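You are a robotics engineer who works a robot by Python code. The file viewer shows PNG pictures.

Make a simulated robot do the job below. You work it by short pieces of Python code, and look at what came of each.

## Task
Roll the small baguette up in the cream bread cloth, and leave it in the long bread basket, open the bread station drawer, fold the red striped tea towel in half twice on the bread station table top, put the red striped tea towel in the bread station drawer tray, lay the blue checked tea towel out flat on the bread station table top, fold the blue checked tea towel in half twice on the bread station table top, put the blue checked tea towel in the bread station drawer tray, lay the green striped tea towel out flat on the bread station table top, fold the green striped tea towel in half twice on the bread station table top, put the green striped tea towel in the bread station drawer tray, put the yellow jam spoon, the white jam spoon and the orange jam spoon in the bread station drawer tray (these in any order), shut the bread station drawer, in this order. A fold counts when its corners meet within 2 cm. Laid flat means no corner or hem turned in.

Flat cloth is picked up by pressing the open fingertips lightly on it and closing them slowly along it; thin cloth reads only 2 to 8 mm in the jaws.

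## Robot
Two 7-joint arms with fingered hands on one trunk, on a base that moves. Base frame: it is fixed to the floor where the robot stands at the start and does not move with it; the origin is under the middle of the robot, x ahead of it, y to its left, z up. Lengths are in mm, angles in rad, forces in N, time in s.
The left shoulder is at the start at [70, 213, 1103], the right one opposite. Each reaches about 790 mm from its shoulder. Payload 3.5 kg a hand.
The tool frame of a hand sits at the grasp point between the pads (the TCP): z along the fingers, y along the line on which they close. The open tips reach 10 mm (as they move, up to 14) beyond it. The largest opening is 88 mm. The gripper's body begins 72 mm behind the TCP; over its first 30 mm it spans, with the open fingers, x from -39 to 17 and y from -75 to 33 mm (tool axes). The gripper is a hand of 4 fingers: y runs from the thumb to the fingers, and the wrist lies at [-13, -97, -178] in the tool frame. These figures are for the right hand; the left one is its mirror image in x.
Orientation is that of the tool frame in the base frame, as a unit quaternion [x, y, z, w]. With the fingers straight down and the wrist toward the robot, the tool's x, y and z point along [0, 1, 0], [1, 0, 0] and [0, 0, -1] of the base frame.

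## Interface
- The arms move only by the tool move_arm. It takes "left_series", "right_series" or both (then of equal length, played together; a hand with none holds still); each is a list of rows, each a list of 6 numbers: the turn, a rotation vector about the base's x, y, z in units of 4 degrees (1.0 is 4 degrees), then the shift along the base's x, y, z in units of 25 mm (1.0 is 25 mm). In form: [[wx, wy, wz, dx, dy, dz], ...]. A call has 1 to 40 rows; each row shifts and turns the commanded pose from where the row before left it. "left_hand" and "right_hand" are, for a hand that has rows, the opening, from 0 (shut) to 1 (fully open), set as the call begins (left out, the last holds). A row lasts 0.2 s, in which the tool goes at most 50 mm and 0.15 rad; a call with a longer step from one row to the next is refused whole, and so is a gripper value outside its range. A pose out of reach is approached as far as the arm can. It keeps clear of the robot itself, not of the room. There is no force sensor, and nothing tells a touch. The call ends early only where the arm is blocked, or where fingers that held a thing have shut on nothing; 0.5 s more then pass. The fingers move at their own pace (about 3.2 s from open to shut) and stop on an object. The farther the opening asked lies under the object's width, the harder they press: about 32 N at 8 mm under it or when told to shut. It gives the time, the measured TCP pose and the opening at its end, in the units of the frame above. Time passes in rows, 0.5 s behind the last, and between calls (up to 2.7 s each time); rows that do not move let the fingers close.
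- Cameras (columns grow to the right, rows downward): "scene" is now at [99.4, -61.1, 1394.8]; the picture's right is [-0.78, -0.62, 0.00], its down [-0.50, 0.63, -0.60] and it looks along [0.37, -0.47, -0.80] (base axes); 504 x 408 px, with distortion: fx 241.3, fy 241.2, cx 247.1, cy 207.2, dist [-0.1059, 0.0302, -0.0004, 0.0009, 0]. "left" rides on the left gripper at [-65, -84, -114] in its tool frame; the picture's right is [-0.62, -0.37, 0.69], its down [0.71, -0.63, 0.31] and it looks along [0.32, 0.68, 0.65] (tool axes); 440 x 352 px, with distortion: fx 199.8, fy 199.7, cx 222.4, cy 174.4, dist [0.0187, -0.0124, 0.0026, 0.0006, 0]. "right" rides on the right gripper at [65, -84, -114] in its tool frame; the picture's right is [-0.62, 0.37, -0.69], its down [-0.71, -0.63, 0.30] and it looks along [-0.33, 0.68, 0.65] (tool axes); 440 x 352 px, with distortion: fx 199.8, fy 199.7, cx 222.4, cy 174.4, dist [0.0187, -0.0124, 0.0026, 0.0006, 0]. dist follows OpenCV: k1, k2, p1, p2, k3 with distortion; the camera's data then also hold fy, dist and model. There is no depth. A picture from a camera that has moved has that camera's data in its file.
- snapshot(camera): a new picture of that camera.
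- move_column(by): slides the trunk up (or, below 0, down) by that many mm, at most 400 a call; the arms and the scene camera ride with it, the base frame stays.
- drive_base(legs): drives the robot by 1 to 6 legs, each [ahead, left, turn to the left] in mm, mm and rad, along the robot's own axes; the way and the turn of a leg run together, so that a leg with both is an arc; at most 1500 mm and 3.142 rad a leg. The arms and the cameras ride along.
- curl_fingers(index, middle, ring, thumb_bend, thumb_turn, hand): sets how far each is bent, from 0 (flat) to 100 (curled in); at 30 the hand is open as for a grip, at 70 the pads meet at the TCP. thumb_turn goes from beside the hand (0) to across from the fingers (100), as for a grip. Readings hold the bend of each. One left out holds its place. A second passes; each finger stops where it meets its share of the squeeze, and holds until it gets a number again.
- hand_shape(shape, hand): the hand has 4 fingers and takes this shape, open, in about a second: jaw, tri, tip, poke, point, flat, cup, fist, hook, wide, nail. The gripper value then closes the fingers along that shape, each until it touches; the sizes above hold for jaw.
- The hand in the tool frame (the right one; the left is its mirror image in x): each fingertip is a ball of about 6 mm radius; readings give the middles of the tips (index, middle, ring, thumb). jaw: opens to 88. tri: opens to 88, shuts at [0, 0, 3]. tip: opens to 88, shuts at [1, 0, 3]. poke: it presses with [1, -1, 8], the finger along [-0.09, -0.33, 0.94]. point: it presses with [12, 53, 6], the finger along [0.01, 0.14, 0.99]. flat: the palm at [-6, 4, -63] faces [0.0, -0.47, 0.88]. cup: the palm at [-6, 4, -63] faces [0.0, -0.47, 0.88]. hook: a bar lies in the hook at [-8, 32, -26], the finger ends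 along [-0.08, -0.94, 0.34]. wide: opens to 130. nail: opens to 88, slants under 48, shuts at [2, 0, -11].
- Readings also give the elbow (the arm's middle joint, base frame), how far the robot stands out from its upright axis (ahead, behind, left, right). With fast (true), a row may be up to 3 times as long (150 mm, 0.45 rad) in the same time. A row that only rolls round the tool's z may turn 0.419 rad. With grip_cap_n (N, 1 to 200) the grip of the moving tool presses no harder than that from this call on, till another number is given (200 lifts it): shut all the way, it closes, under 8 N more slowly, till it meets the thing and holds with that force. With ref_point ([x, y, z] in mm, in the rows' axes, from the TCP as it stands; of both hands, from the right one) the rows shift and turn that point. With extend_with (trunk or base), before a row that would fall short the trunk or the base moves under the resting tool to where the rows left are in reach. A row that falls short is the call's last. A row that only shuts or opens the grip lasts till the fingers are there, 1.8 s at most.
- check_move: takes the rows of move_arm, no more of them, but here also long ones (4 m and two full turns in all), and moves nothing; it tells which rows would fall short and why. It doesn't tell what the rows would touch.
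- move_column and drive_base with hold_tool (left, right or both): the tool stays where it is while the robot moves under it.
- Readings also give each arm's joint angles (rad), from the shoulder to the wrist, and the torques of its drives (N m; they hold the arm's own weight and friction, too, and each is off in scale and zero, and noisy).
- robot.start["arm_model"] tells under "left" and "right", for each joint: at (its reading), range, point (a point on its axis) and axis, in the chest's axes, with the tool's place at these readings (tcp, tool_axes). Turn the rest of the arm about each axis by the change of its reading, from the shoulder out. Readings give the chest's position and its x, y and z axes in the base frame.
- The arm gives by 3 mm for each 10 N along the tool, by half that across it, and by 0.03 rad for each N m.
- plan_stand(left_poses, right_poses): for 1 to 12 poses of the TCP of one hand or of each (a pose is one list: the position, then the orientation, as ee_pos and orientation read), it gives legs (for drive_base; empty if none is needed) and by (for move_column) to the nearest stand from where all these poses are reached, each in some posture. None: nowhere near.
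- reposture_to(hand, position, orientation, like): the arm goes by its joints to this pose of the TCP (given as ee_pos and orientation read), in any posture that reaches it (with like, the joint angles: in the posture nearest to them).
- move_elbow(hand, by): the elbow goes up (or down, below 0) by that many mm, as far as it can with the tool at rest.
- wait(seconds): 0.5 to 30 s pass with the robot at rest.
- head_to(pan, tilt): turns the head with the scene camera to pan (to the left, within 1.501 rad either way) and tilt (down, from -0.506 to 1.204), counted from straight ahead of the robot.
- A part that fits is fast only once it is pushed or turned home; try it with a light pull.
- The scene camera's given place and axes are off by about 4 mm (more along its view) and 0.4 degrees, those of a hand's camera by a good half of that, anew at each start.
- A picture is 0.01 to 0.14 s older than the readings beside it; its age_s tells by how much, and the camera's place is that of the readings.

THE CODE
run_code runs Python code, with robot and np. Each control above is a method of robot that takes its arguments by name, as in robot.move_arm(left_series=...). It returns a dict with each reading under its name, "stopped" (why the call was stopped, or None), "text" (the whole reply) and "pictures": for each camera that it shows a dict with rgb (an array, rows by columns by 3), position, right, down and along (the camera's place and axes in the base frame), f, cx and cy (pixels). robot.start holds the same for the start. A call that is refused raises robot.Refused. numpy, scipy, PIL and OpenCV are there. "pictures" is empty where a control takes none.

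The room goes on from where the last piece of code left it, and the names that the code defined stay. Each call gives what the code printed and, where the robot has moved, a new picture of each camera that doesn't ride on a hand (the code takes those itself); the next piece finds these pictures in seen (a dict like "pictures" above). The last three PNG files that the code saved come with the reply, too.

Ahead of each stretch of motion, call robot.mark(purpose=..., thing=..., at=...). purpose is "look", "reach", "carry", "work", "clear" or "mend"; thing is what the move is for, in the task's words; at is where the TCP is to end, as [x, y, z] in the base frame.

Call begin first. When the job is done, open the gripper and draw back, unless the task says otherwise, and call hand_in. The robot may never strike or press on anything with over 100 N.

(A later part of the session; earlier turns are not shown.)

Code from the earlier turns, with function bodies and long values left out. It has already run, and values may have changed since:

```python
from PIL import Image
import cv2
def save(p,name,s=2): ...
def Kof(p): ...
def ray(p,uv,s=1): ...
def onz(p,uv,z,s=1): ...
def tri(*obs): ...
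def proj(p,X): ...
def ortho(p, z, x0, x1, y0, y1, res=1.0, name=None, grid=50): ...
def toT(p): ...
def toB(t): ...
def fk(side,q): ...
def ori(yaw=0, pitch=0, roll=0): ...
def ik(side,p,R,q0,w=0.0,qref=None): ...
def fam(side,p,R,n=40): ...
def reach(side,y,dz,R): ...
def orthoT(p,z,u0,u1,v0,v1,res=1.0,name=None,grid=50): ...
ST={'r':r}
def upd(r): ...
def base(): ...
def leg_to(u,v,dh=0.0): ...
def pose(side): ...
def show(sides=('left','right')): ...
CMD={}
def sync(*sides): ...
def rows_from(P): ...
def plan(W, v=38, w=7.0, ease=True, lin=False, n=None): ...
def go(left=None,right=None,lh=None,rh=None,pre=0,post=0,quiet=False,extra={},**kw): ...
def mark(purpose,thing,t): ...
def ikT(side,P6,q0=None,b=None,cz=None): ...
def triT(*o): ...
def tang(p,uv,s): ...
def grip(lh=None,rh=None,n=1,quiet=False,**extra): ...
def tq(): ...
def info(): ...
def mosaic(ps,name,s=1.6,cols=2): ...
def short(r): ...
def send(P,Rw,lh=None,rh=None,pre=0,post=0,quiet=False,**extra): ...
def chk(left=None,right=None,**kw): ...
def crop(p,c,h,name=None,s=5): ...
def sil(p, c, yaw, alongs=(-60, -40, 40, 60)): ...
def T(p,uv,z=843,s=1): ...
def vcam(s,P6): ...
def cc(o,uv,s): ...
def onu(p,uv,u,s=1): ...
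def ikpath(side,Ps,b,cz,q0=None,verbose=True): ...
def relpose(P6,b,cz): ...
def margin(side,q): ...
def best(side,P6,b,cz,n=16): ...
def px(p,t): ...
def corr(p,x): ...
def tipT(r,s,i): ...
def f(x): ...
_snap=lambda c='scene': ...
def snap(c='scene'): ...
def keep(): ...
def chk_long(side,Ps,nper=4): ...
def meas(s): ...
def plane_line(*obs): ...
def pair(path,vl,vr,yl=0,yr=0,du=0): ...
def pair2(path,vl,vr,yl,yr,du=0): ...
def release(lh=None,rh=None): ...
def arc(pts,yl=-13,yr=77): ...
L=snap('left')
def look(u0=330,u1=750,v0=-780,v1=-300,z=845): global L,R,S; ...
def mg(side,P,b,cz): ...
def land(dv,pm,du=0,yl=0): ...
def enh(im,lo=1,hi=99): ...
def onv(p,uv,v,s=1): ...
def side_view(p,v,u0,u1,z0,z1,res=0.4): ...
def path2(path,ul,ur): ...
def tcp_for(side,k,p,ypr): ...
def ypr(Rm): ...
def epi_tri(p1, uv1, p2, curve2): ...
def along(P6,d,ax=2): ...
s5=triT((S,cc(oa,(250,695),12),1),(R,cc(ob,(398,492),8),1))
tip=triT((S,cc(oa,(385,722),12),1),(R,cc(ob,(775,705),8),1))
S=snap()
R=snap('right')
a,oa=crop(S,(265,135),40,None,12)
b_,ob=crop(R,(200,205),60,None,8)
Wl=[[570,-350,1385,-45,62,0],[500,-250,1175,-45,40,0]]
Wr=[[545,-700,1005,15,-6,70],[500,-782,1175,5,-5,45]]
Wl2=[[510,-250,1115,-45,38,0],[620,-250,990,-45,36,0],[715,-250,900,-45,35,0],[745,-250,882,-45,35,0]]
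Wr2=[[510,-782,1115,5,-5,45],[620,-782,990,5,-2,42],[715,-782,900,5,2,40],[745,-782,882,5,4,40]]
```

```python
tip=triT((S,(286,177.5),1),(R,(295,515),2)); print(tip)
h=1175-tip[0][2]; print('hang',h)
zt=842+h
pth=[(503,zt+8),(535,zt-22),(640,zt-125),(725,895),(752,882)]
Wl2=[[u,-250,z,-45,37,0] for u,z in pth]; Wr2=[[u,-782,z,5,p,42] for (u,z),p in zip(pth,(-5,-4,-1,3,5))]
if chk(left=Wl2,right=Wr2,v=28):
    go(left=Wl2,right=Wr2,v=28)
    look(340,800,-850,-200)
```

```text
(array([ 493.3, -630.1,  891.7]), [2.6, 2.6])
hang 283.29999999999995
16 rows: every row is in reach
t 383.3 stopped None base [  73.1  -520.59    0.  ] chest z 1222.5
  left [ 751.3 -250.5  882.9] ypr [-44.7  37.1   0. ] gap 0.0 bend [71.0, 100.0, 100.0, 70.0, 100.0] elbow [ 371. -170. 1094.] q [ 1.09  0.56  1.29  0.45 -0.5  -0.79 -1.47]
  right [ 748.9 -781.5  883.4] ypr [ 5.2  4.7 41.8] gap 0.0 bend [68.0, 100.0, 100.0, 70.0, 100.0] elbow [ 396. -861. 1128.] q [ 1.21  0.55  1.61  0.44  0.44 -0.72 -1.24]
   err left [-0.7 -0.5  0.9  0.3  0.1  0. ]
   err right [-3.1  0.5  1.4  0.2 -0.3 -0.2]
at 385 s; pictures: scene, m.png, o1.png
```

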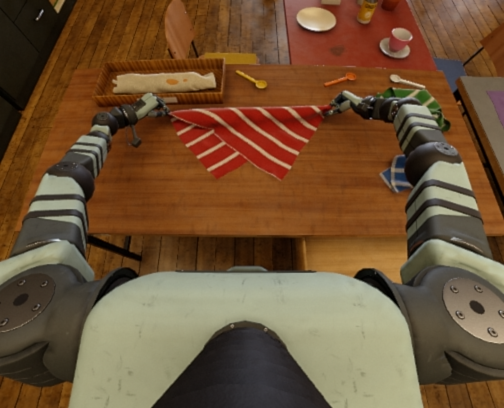

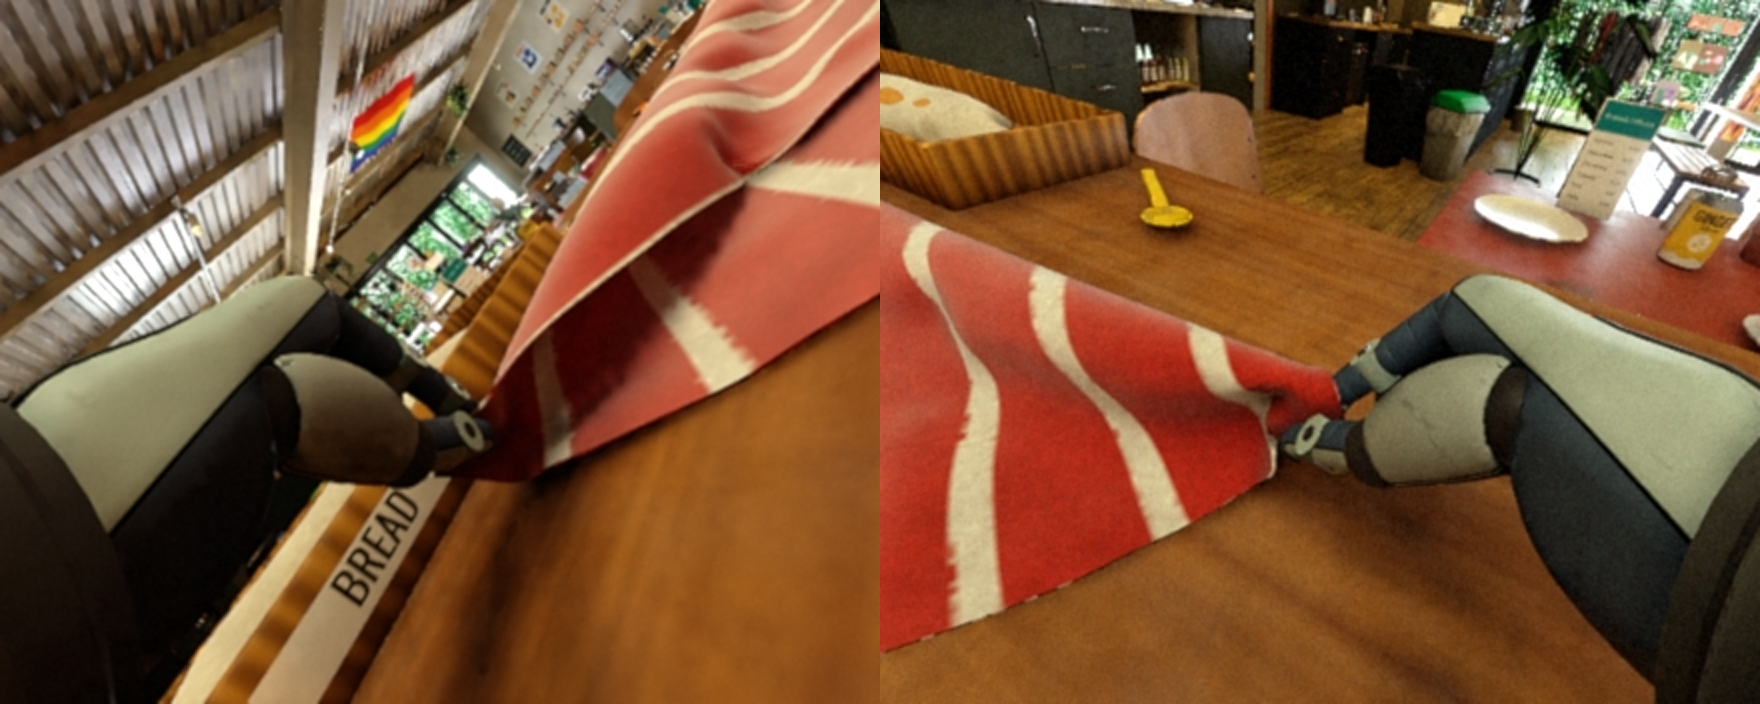

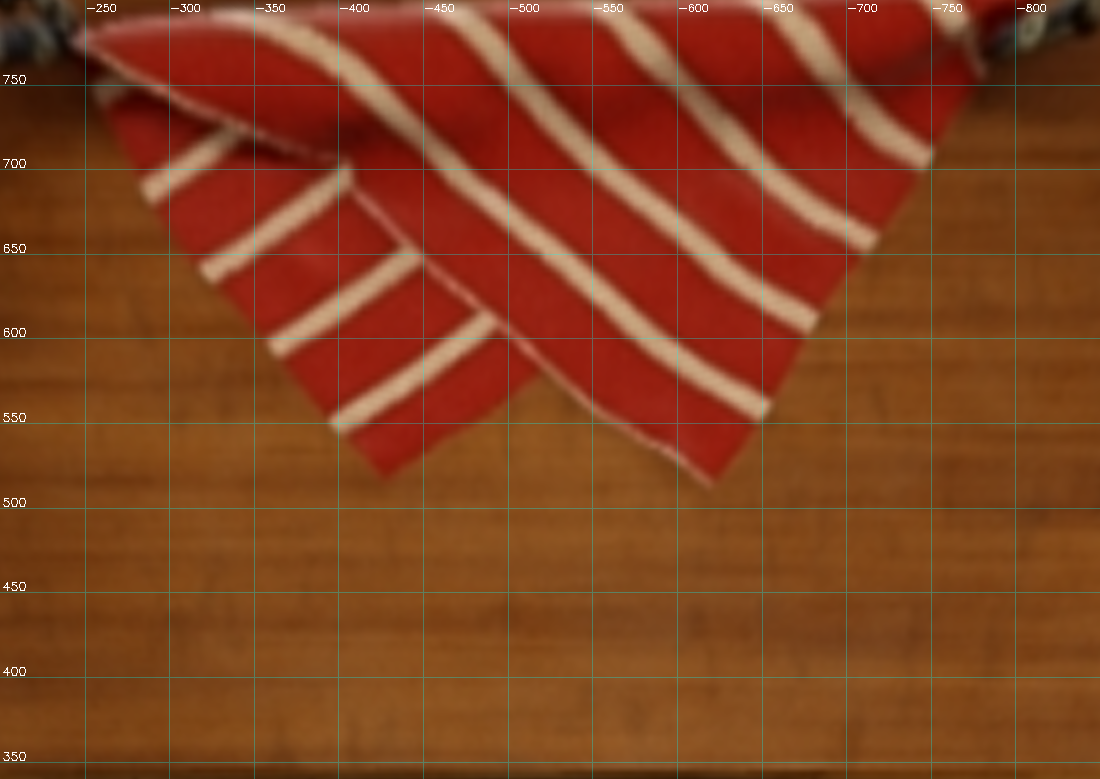

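```python
mark('mend','red striped tea towel',[540,-603,849])
release(rh=0.38)
Wr=[[748,-812,905,7,5,40],[680,-780,950,25,3,22],[570,-640,920,48,0,5],[540,-603,885,54,0,0]]
if chk(right=Wr):
    go(right=Wr)
    look(340,800,-850,-200)
    Image.fromarray(enh(orthoT(R,843,490,610,-690,-540,0.25,grid=20))).save('b.png')
```

```text
gaps 0.0 35.9
12 rows: every row is in reach
t 390.6 stopped None base [  73.1  -520.59    0.  ] chest z 1222.4
  right [ 537.4 -602.6  886.4] ypr [53.8  0.  -0.1] gap 35.9 bend [54.0, 93.0, 95.0, 54.0, 100.0] elbow [ 369. -921. 1174.] q [ 1.37  0.79  1.43  1.92  0.69  0.3  -1.57]
   err right [-2.6  0.4  1.4 -0.2  0.  -0.1]
at 392 s; pictures: scene, m.png, o1.png, b.png
```

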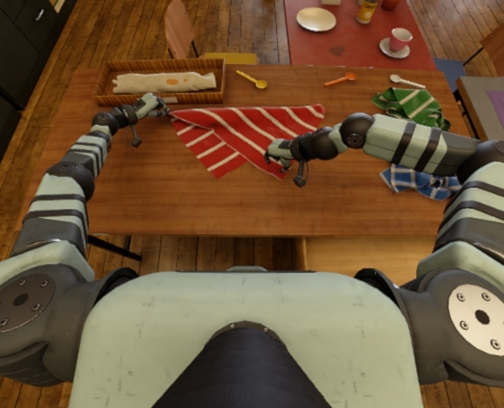

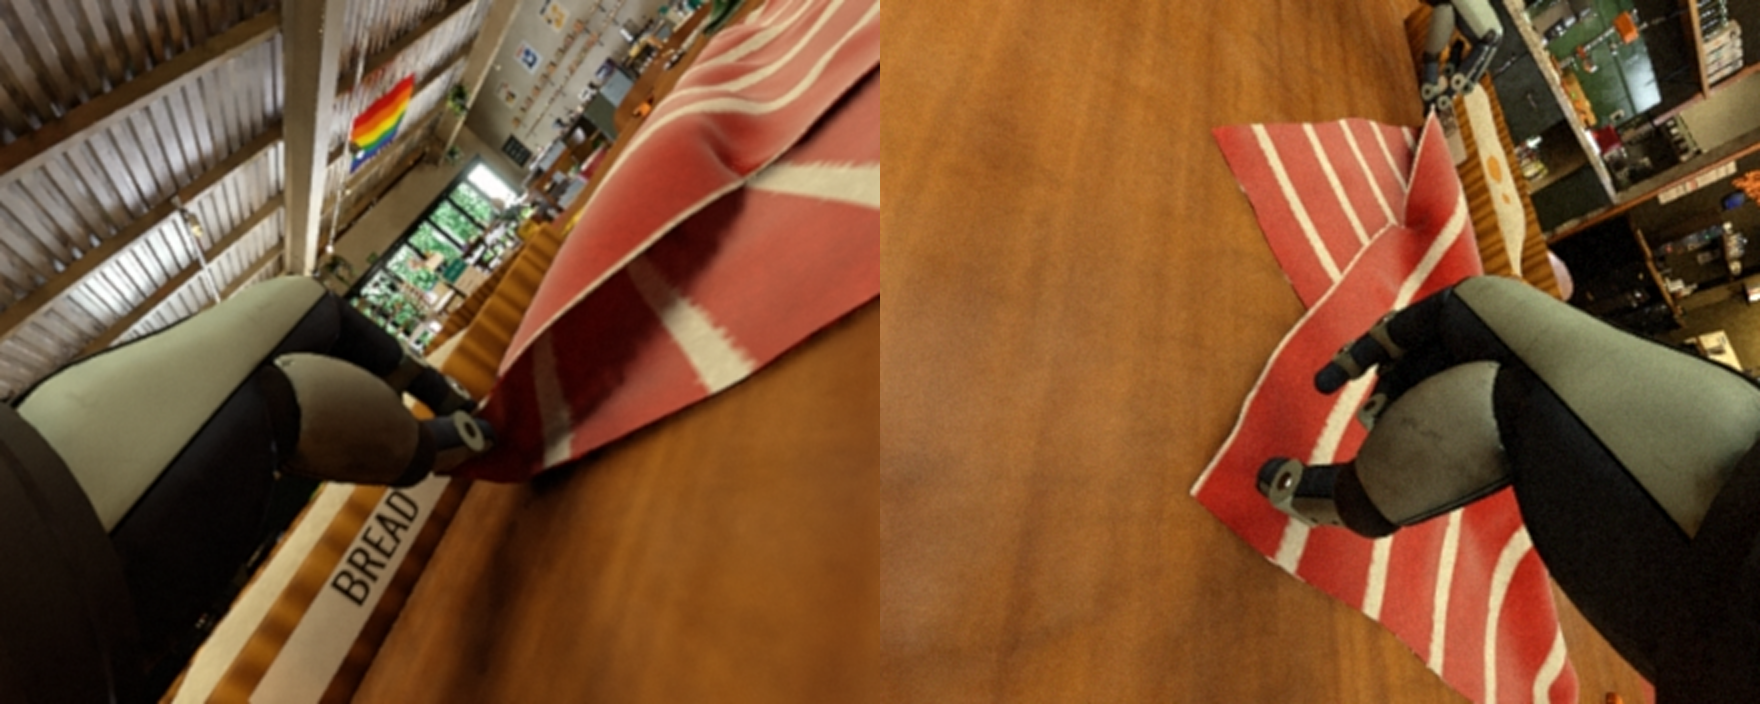

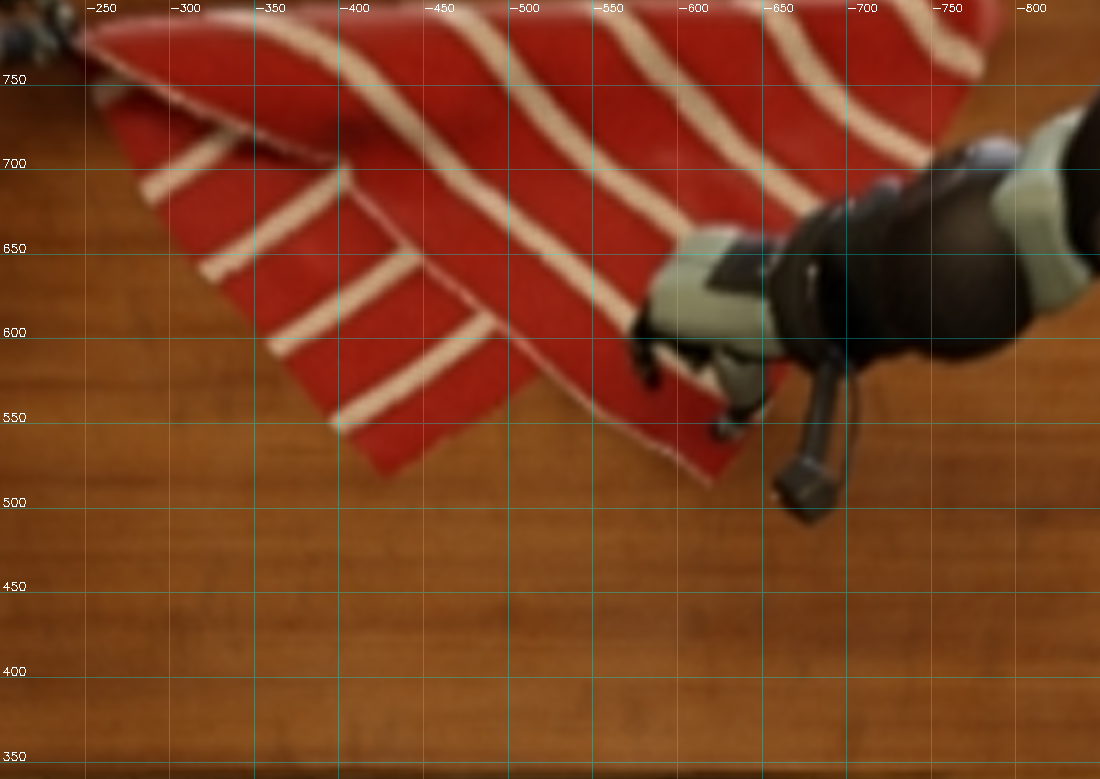

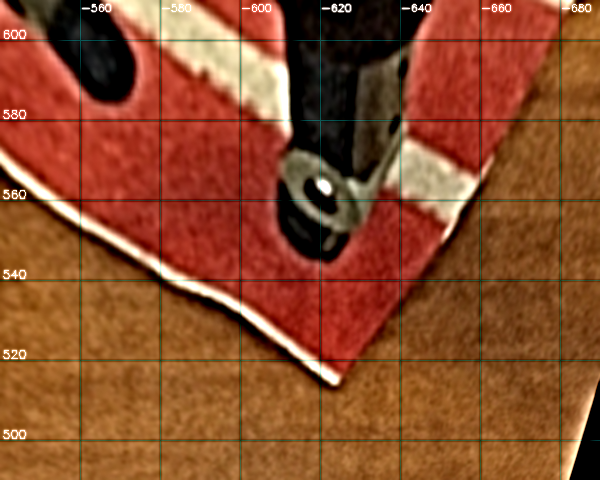

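```python
CMD['right'][0]-=2.6
Rg=[541.5,-605,848.5,54,0,0]
go(right=[Rg],v=14,quiet=True)
grip(rh=0,grip_cap_n=22)
if ST['r']['right_finger_gap']>9: grip(rh=0)
Wl=[[745,-258,930,-40,37,0],[730,-285,1080,-22,38,0],[725,-302,1215,-8,40,0]]
Wr=[[560,-625,915,55,0,0],[660,-700,1075,62,5,-5],[715,-735,1215,68,10,-10]]
if chk(left=Wl,right=Wr,v=30):
    mark('mend','red striped tea towel',Wr[-1])
    go(left=Wl,right=Wr,v=30,post=3)
    look(340,800,-850,-200)
    c,oc=crop(S,(250,60),130,'c.png',5)
```

```text
t 398.1 stopped None base [  73.1  -520.59    0.  ] chest z 1222.7
  right [ 541.9 -604.8  849.7] ypr [53.9  0.  -0.1] gap 11.3 bend [71.0, 100.0, 100.0, 66.0, 100.0] elbow [ 367. -916. 1152.] q [ 1.28  0.77  1.42  1.84  0.6   0.3  -1.67]
   tips [[1.6, 4.8, 0.6], [-6.7, -1.1, -49.5], [-20.8, -5.2, -55.7], [-1.1, -4.0, -0.9]] err [ 0.4  0.2  1.2 -0.1  0.  -0.1]
t 398.9 stopped None base [  73.1  -520.59    0.  ] chest z 1222.7
  right [ 541.7 -604.9  850. ] ypr [53.9  0.  -0.1] gap 7.6 bend [71.0, 100.0, 100.0, 68.0, 100.0] elbow [ 367. -916. 1152.] q [ 1.28  0.77  1.42  1.84  0.6   0.3  -1.67]
   tips [[2.1, 4.7, 1.7], [-6.7, -1.1, -49.5], [-21.0, -3.9, -54.6], [-0.4, -4.0, -0.7]] err [ 0.2  0.1  1.5 -0.1  0.  -0.1]
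16 rows: every row is in reach
t 404.3 stopped None base [  73.1  -520.59    0.  ] chest z 1223.6
  left [ 724.1 -302.4 1215.1] ypr [-7.9 39.9  0.1] gap 0.0 bend [71.0, 100.0, 100.0, 70.0, 100.0] elbow [ 311.  -83. 1322.] q [ 2.15  0.94  1.14  1.84  0.47  0.54 -1.01]
  right [ 714.6 -734.7 1215.5] ypr [ 67.7   9.8 -10.1] gap 6.7 bend [71.0, 100.0, 100.0, 68.0, 100.0] elbow [ 384. -859. 1348.] q [ 2.08  0.54  1.31  0.78  1.12 -0.8  -2.22]
   err left [-0.9 -0.4  0.1  0.1 -0.1  0.1]
   err right [-0.4  0.3  0.5 -0.3 -0.2 -0.1]
at 406 s; pictures: scene, m.png, o1.png, c.png
```

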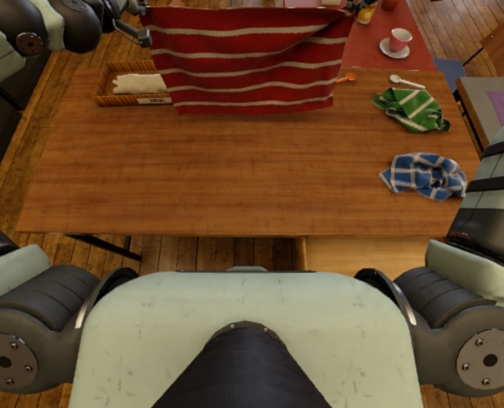

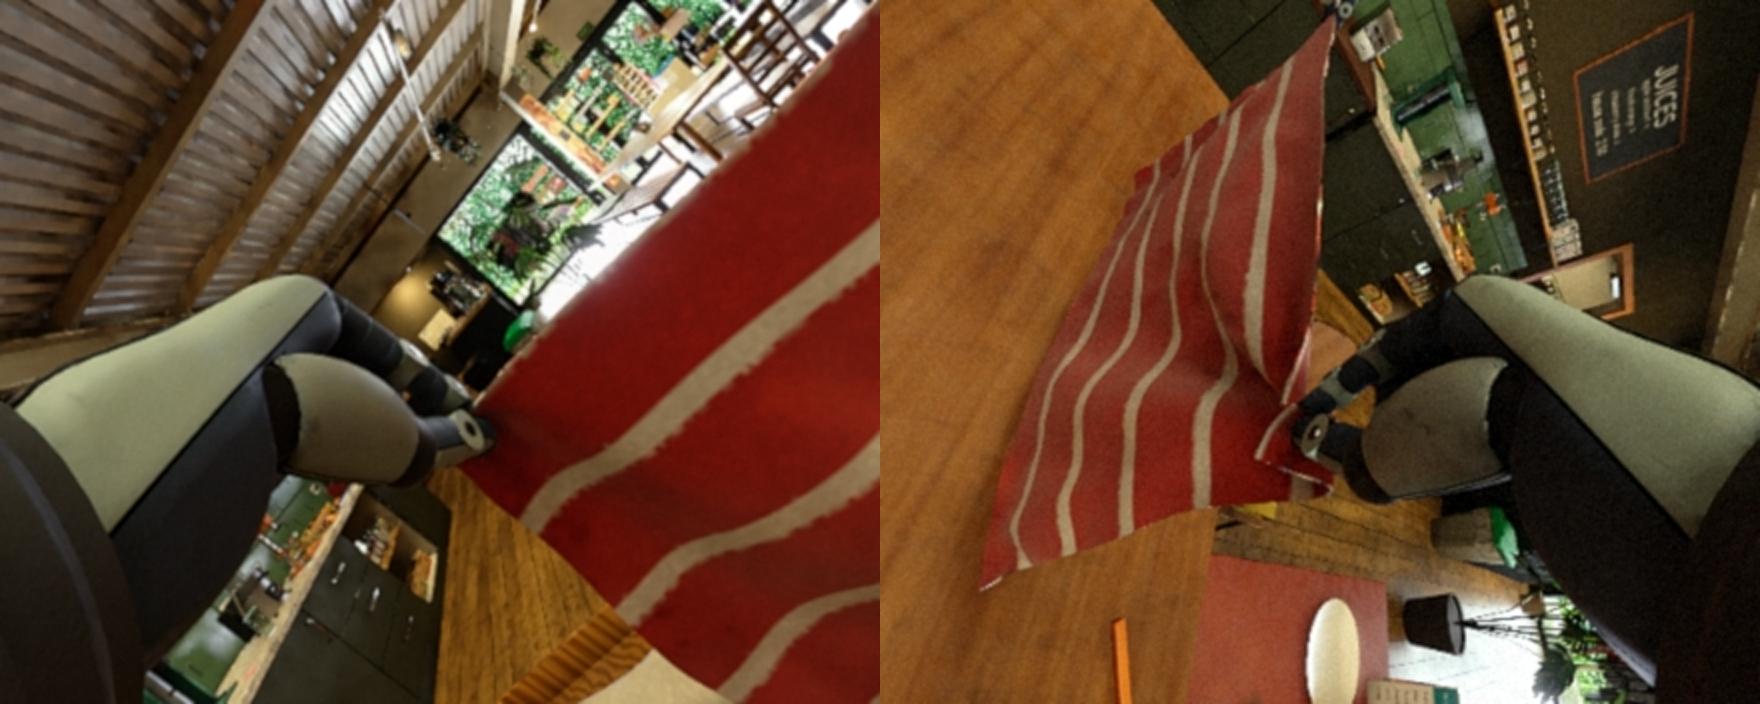

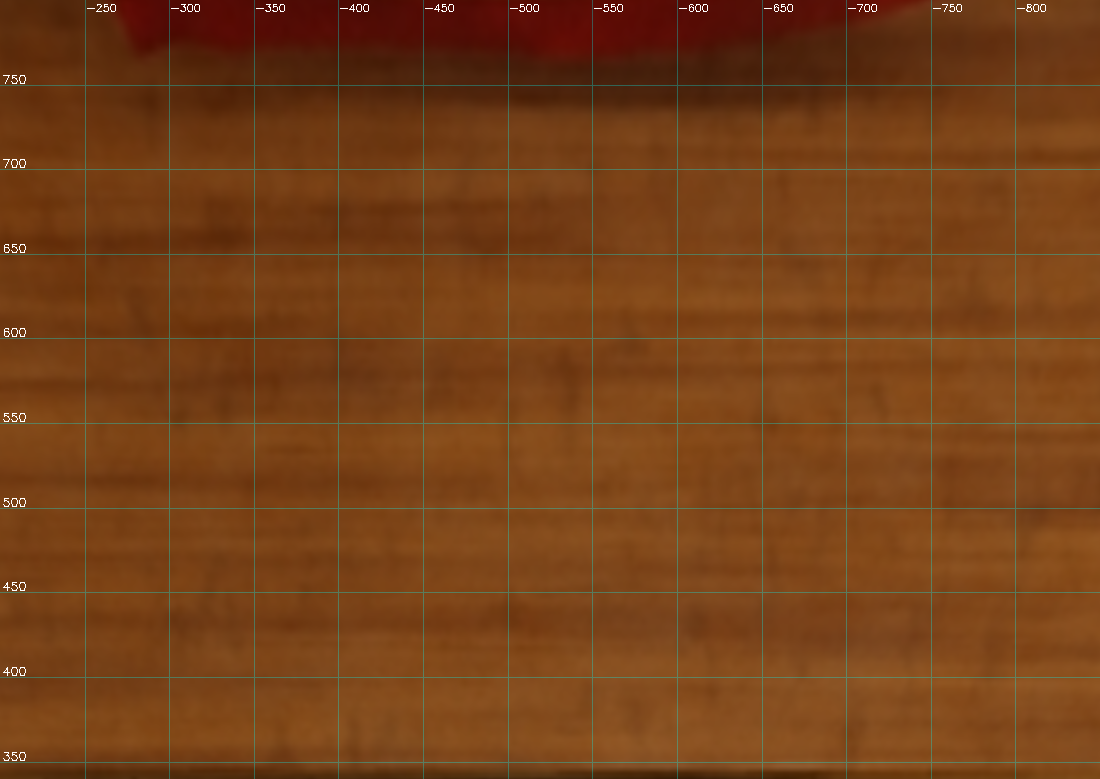

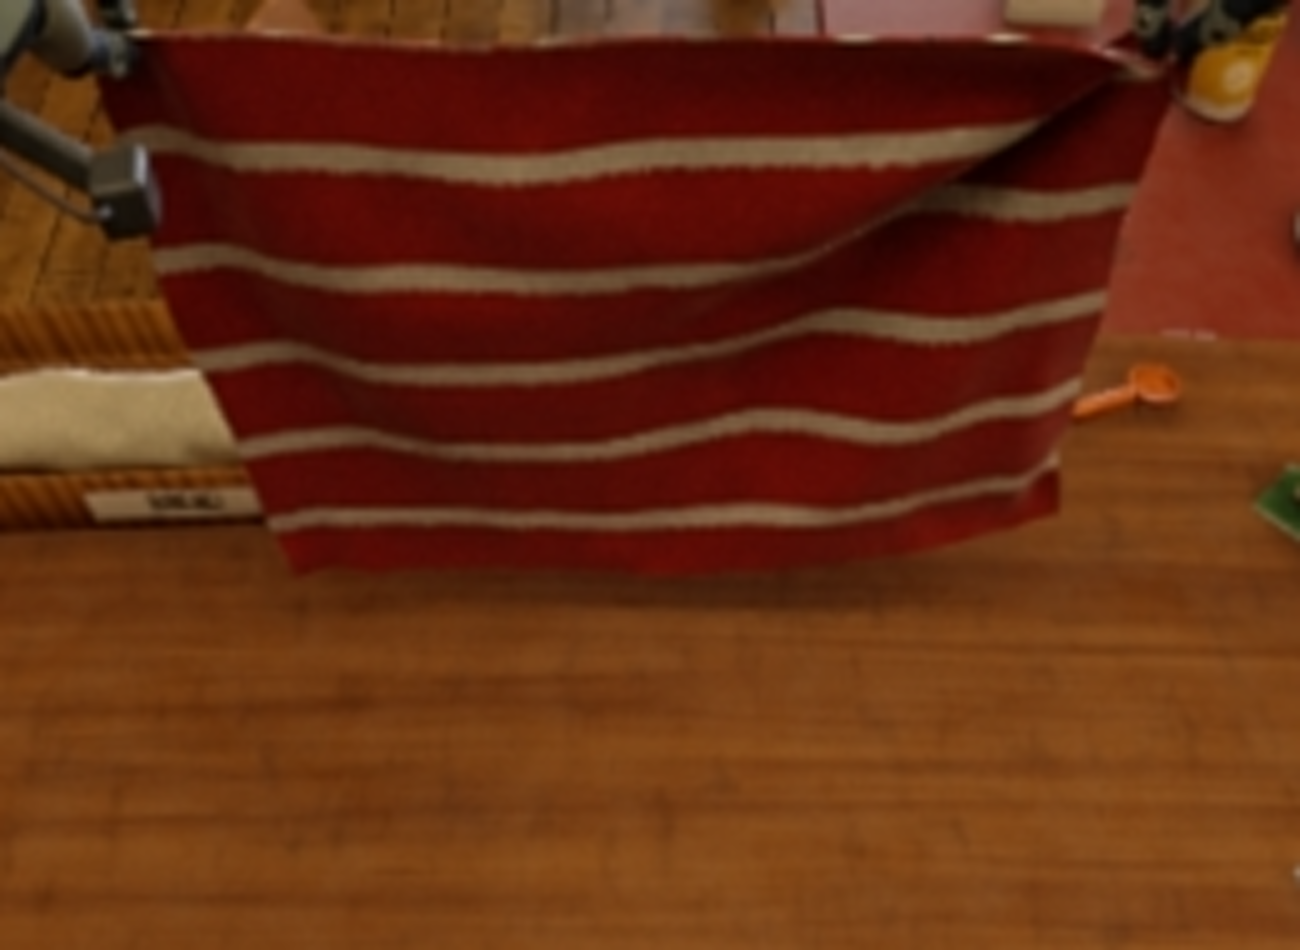

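```python
def layW(ue,yl,pl,yr,rr=0,vl=-300,vr=-737):
    pth=[(716,1186),(690,1155),(555,1020),(ue+35,900),(ue,880)]
    f=[0.05,0.15,0.5,0.9,1]
    l0=CMD['left'][3:]; r0=CMD['right'][3:]
    return dict(left=[[u,vl,z,*(l0+(np.array([yl,pl,0])-l0)*k)] for (u,z),k in zip(pth,f)],right=[[u,vr,z,*(r0+(np.array([yr,0,rr])-r0)*k)] for (u,z),k in zip(pth,f)])
for a in [(392,-25,22,85),(392,-40,20,85,10)]:
    print(a); chk(v=28,**layW(*a))
```

```text
(392, -25, 22, 85)
19 rows: every row is in reach
(392, -40, 20, 85, 10)
19 rows: every row is in reach
at 410 s; pictures: scene
```

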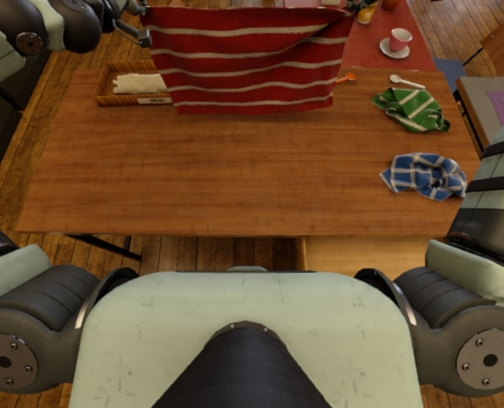

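```python
W=layW(392,-22,22,85)
mark('mend','red striped tea towel',W['right'][-1])
go(v=28,**W)
look(340,780,-850,-220)
```

```text
t 414.5 stopped None base [  73.1  -520.59    0.  ] chest z 1223.3
  left [ 390.6 -300.9  880.6] ypr [-22.   22.    0.2] gap 0.0 bend [71.0, 100.0, 100.0, 70.0, 100.0] elbow [ 203.  -22. 1172.] q [ 1.2   1.36  0.5   2.46 -1.    0.43 -2.45]
  right [ 390.3 -736.7  880.8] ypr [84.7  0.3 -0.4] gap 6.5 bend [71.0, 100.0, 100.0, 69.0, 100.0] elbow [  229. -1017.  1201.] q [ 1.4   1.38  1.29  2.21  0.72 -0.14 -2.3 ]
   err left [-1.4 -0.9  0.6  0.  -0.   0.2]
   err right [-1.7  0.3  0.8 -0.3  0.3 -0.4]
at 416 s; pictures: scene, m.png, o1.png
```

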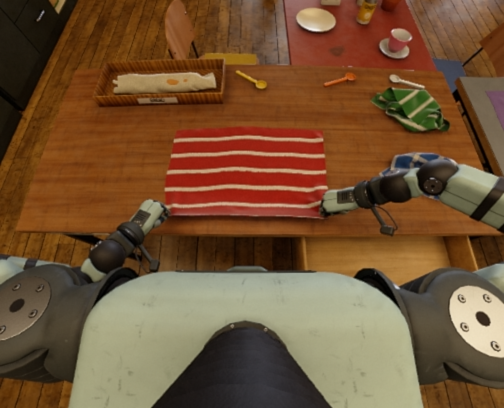

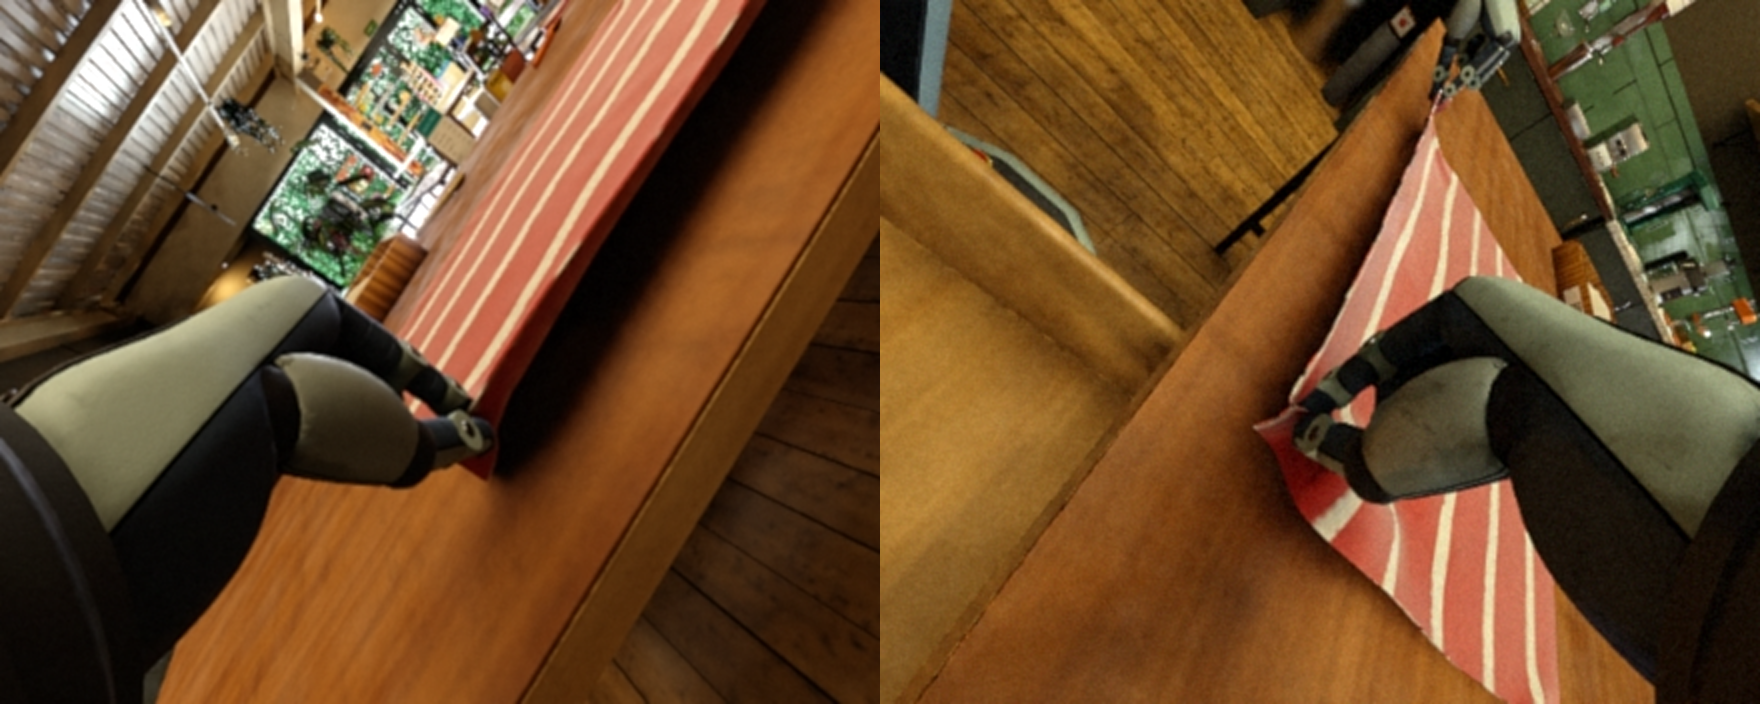

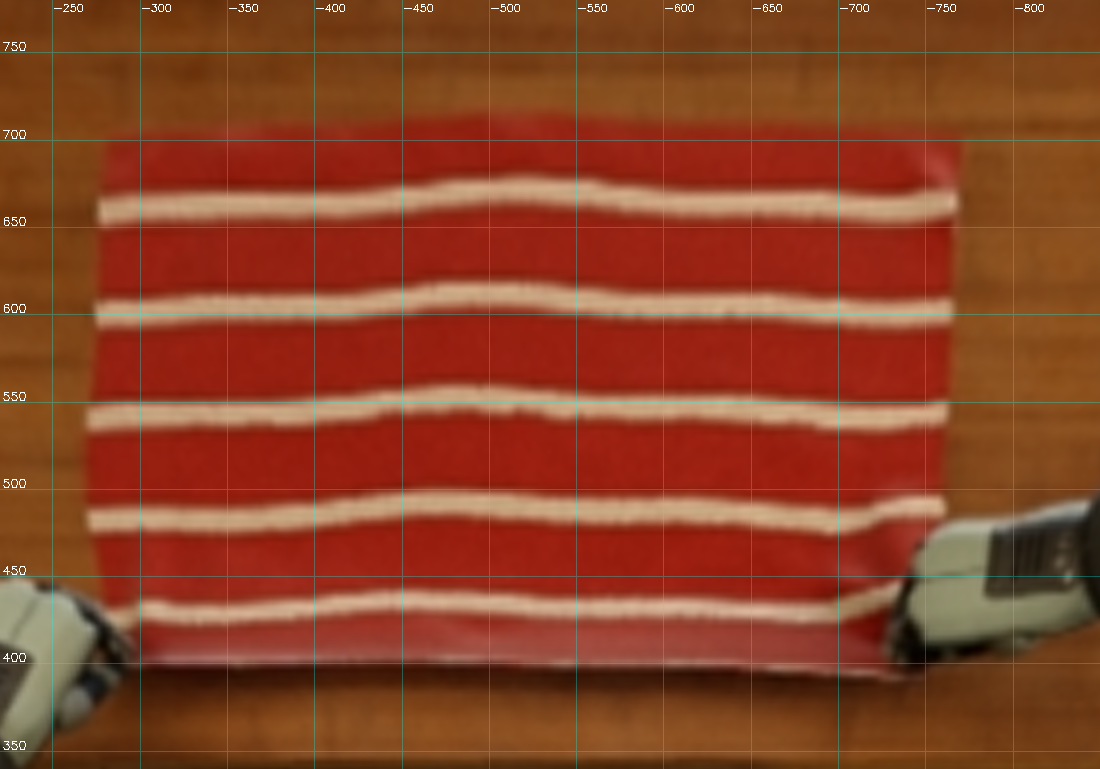

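```python
mark('clear','red striped tea towel',[440,-790,950])
release(lh=0.38,rh=0.38)
Wl=[[378,-275,888,-28,20,0],[385,-235,945,-50,10,0]]; Wr=[[392,-752,905,85,0,0],[430,-800,955,87,0,-3]]
if chk(left=Wl,right=Wr,v=25):
    go(left=Wl,right=Wr,v=25)
    look(340,740,-820,-230)
```

```text
gaps 35.1 32.5
6 rows: every row is in reach
t 420.0 stopped None base [  73.1  -520.59    0.  ] chest z 1223.3
  left [ 384.6 -235.4  945.4] ypr [-50.1  10.    0.1] gap 35.1 bend [54.0, 93.0, 95.0, 54.0, 100.0] elbow [  74.  -18. 1221.] q [ 1.49  1.89  1.29  2.38  0.56 -0.13 -2.04]
  right [ 430.8 -800.   956. ] ypr [87.   0.  -3.2] gap 32.5 bend [54.0, 93.0, 95.0, 55.0, 100.0] elbow [  206. -1023.  1222.] q [ 1.63  1.47  1.4   2.08  1.01 -0.42 -2.4 ]
   err left [-0.4 -0.4  0.4 -0.1 -0.   0.1]
   err right [ 0.8  0.   1.   0.   0.  -0.2]
at 420 s; pictures: scene, m.png, o1.png
```

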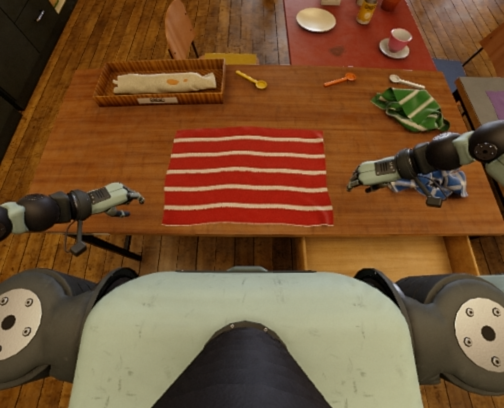

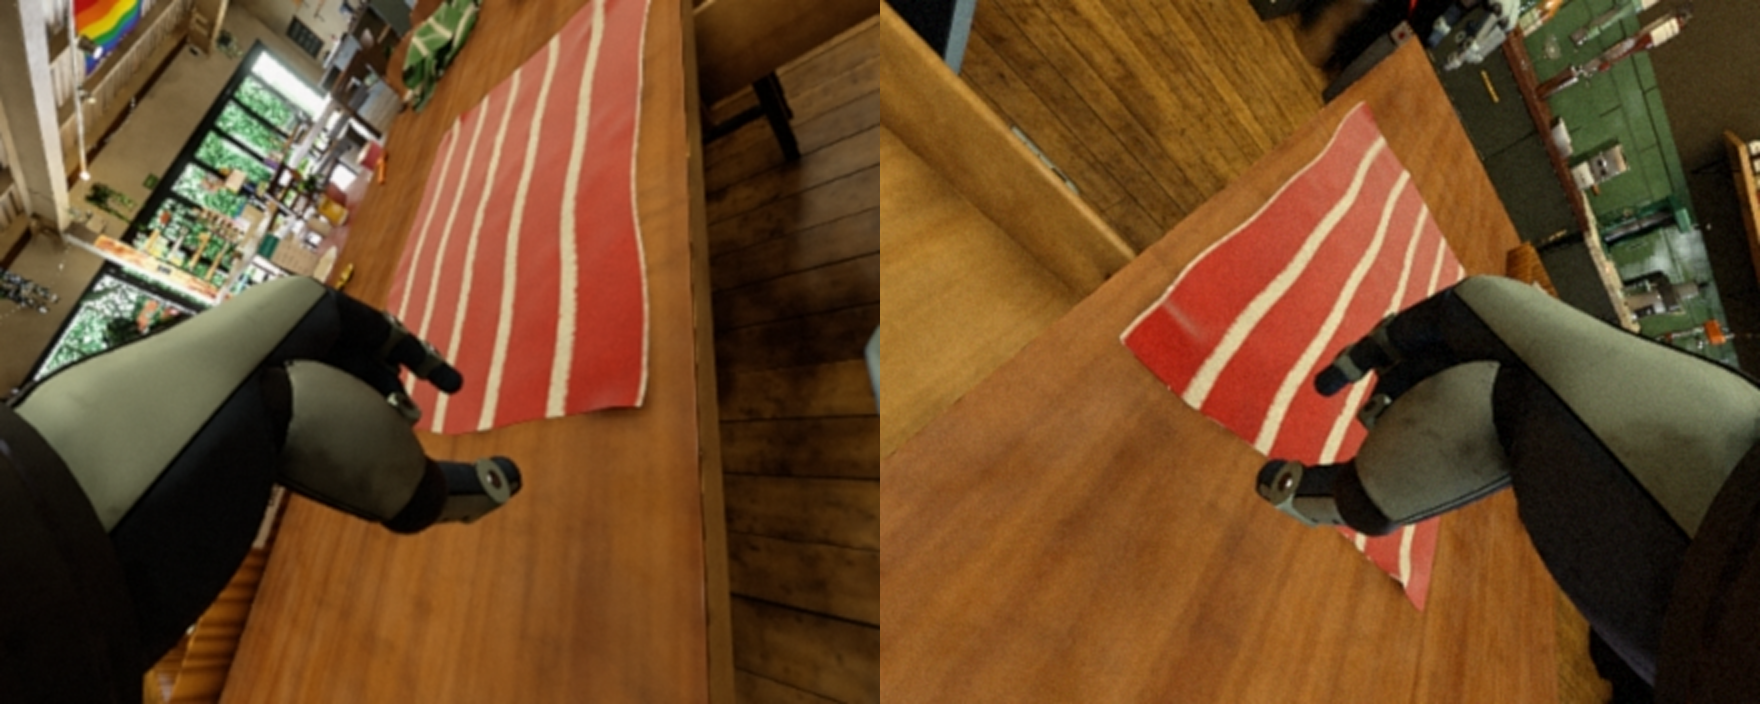

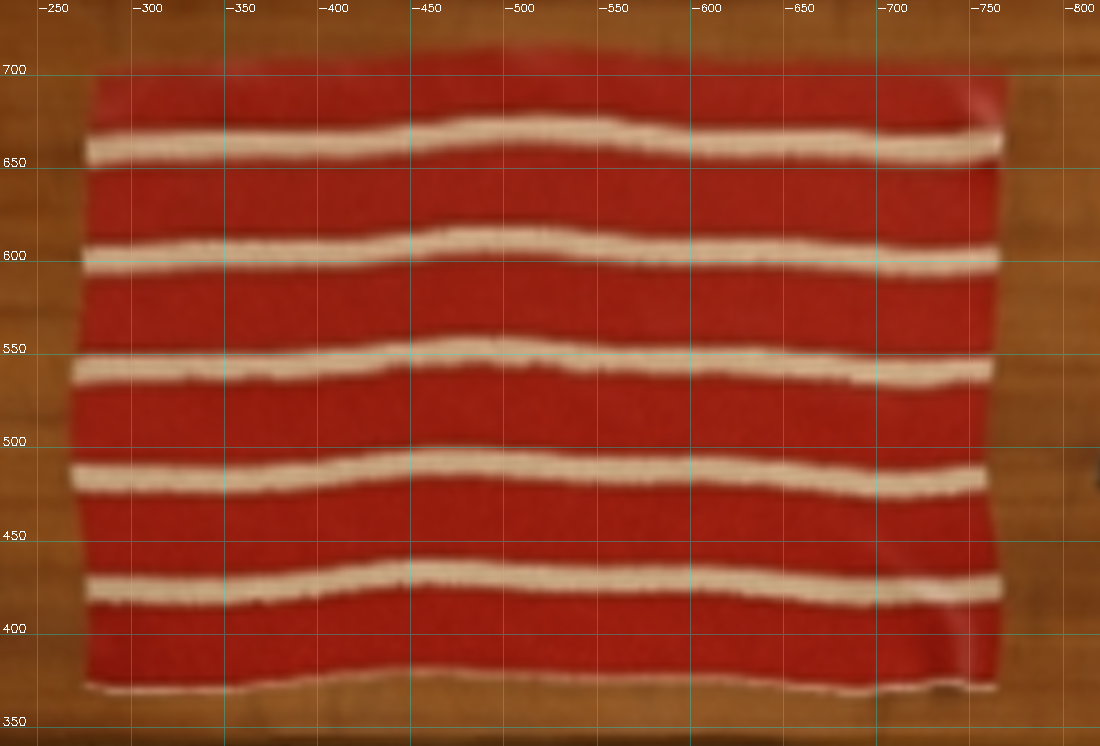

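```python
def ocorner(px_,u1,v1,res): return np.array([u1-px_[1]*res,v1-px_[0]*res])
im=orthoT(S,843.5,340,740,-820,-230,0.5,grid=0)
tiles=[]
for (u,v) in ((702,-280),(705,-771),(372,-274),(371,-765)):
    tiles.append(orthoT(S,843.5,u-25,u+25,v-25,v+25,0.125,grid=10))
Image.fromarray(np.vstack([np.hstack(tiles[:2]),np.hstack(tiles[2:])])).save('b.png')
print('R nr',T(R,(240,342),843.5,2),'nl',T(R,(484,101),843.5,2),'fr',T(R,(543,611),843.5,2),'L nl',T(L,(643,407),843.5,2))
```

```text
R nr [ 372.1 -768.4  843.5] nl [ 367.2 -264.7  843.5] fr [ 704.1 -770.1  843.5] L nl [ 367.2 -276.5  843.5]
at 420 s; pictures: b.png
```

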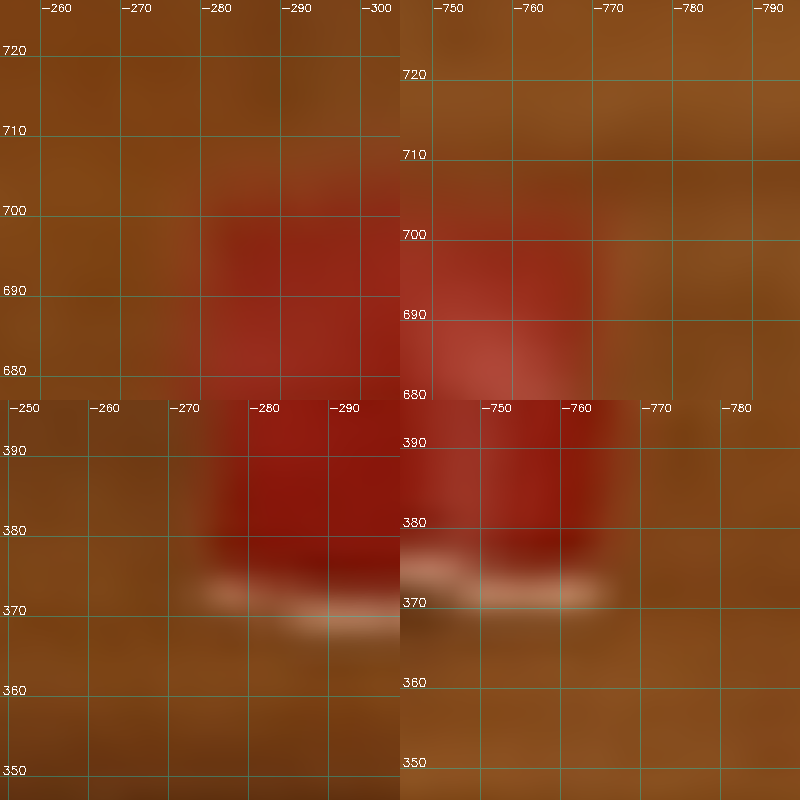

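```python
def pathv(path,ul,ur,rl=-12,rr=-12,sg=1):
    # path: (du,v,z,tilt)
    return dict(left=[[ul+du,v,z,-90,-p*sg,rl] for du,v,z,p in path],right=[[ur+du,v,z,90,p*sg,rr] for du,v,z,p in path])
Lh=[392,-523,885,-90,0,-12]; Rh=[692,-525.5,885,90,0,-12]
Wl=[[390,-400,935,-78,3,-6],Lh]; Wr=[[600,-640,940,89,0,-9],Rh]
up=pathv([(0,-524,850,0),(3,-515,950,0),(12,-485,1122,0)],392,692)
dn=pathv([(12,-490,1108,0),(12,-507,1086,1),(12,-630,978,4),(12,-735,890,9),(12,-765,868,11)],392,692)
for s_,W1,W2 in (('left',Wl,up['left']+dn['left']),('right',Wr,up['right']+dn['right'])):
    print(s_,chk_long(s_,W1+W2))
```

```text
left hand would fall short: row 40 (row 40: joint 2 at its end (1 is at the shoulder); short by 9.0 mm and 0.0 rad; the last pose is in reach with the trunk moved by -150.0 mm; with extend_with the robot looks for a place from which the rows are in reach)
left None
every row is in reach
right None
at 420 s; pictures: scene
```

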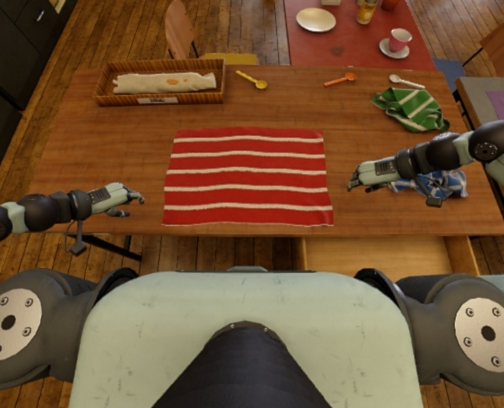

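```python
up=pathv([(0,-524,850,0),(3,-510,950,0),(12,-465,1122,0)],392,692)
dn=pathv([(12,-470,1108,0),(12,-487,1086,1),(12,-610,978,3),(12,-715,890,6),(12,-745,868,8)],392,692)
for s_,W1,W2 in (('left',Wl,up['left']+dn['left']),('right',Wr,up['right']+dn['right'])):
    print(s_); chk_long(s_,W1+W2)
```

```text
left
every row is in reach
right
every row is in reach
at 420 s; pictures: scene
```

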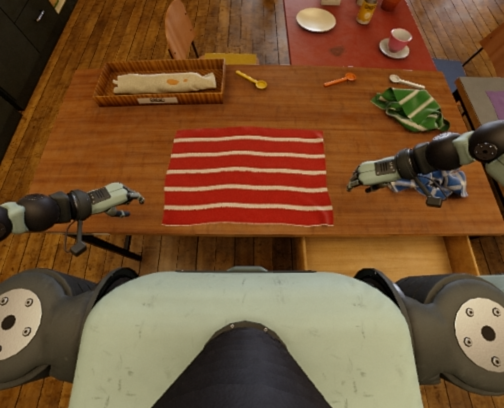

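```python
mark('reach','red striped tea towel',Rh)
Lh[2]=Rh[2]=866
go(left=Wl[:1]+[[392,-515,895,-89,0,-11],Lh],right=Wr[:1]+[[690,-535,895,90,0,-12],Rh],lh=0.42,rh=0.42)
look(340,740,-820,-230)
for s_ in ('left','right'):
    P_=meas(s_); tp=[P_[:3]+ori(*P_[3:])@np.array(ST['r'][s_+'_fingertips'][k]) for k in (0,3)]
    print(s_,np.round(tp,1),'mid',np.mean(tp,0).round(1))
    print('   seen at',[px(S,t).round(1) for t in tp])
tiles=[]
for s_ in ('left','right'):
    P_=meas(s_); c_=px(S,P_[:3]); o,og=crop(S,c_,30,None,12); o=o.copy()
    for k in (0,3):
        q=(px(S,P_[:3]+ori(*P_[3:])@np.array(ST['r'][s_+'_fingertips'][k]))-og+0.5)*12; cv2.circle(o,(int(q[0]),int(q[1])),4,(0,255,0),-1)
    tiles.append(o)
Image.fromarray(np.hstack(tiles)).save('b.png')
```

```text
t 422.9 stopped None base [  73.1  -520.59    0.  ] chest z 1223.4
  left [ 390.8 -523.7  865.9] ypr [-90.2   0.1 -12. ] gap 37.0 bend [53.0, 93.0, 95.0, 53.0, 100.0] elbow [ 401. -176. 1162.] q [ 1.36  0.55  1.31  1.97  0.7  -0.02 -1.76]
  right [ 692.7 -524.9  866.3] ypr [ 90.   -0.2 -12.1] gap 34.6 bend [53.0, 93.0, 95.0, 54.0, 100.0] elbow [ 437. -739. 1170.] q [ 1.41  0.12  1.3   0.72  0.66 -0.48 -2.39]
   err left [-1.2 -0.7 -0.1 -0.2  0.1  0. ]
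   err right [ 0.7  0.6  0.3 -0.  -0.2 -0.1]
left [[ 390.2 -549.   863.1]
 [ 390.1 -499.   863.7]] mid [ 390.2 -524.   863.4]
   seen at [array([257.7, 217.1]), array([239.6, 217. ])]
right [[ 693.2 -501.1  862.5]
 [ 694.3 -549.7  862.7]] mid [ 693.7 -525.4  862.6]
   seen at [array([241.8, 128.1]), array([256.8, 127.8])]
at 423 s; pictures: scene, m.png, o1.png, b.png
```

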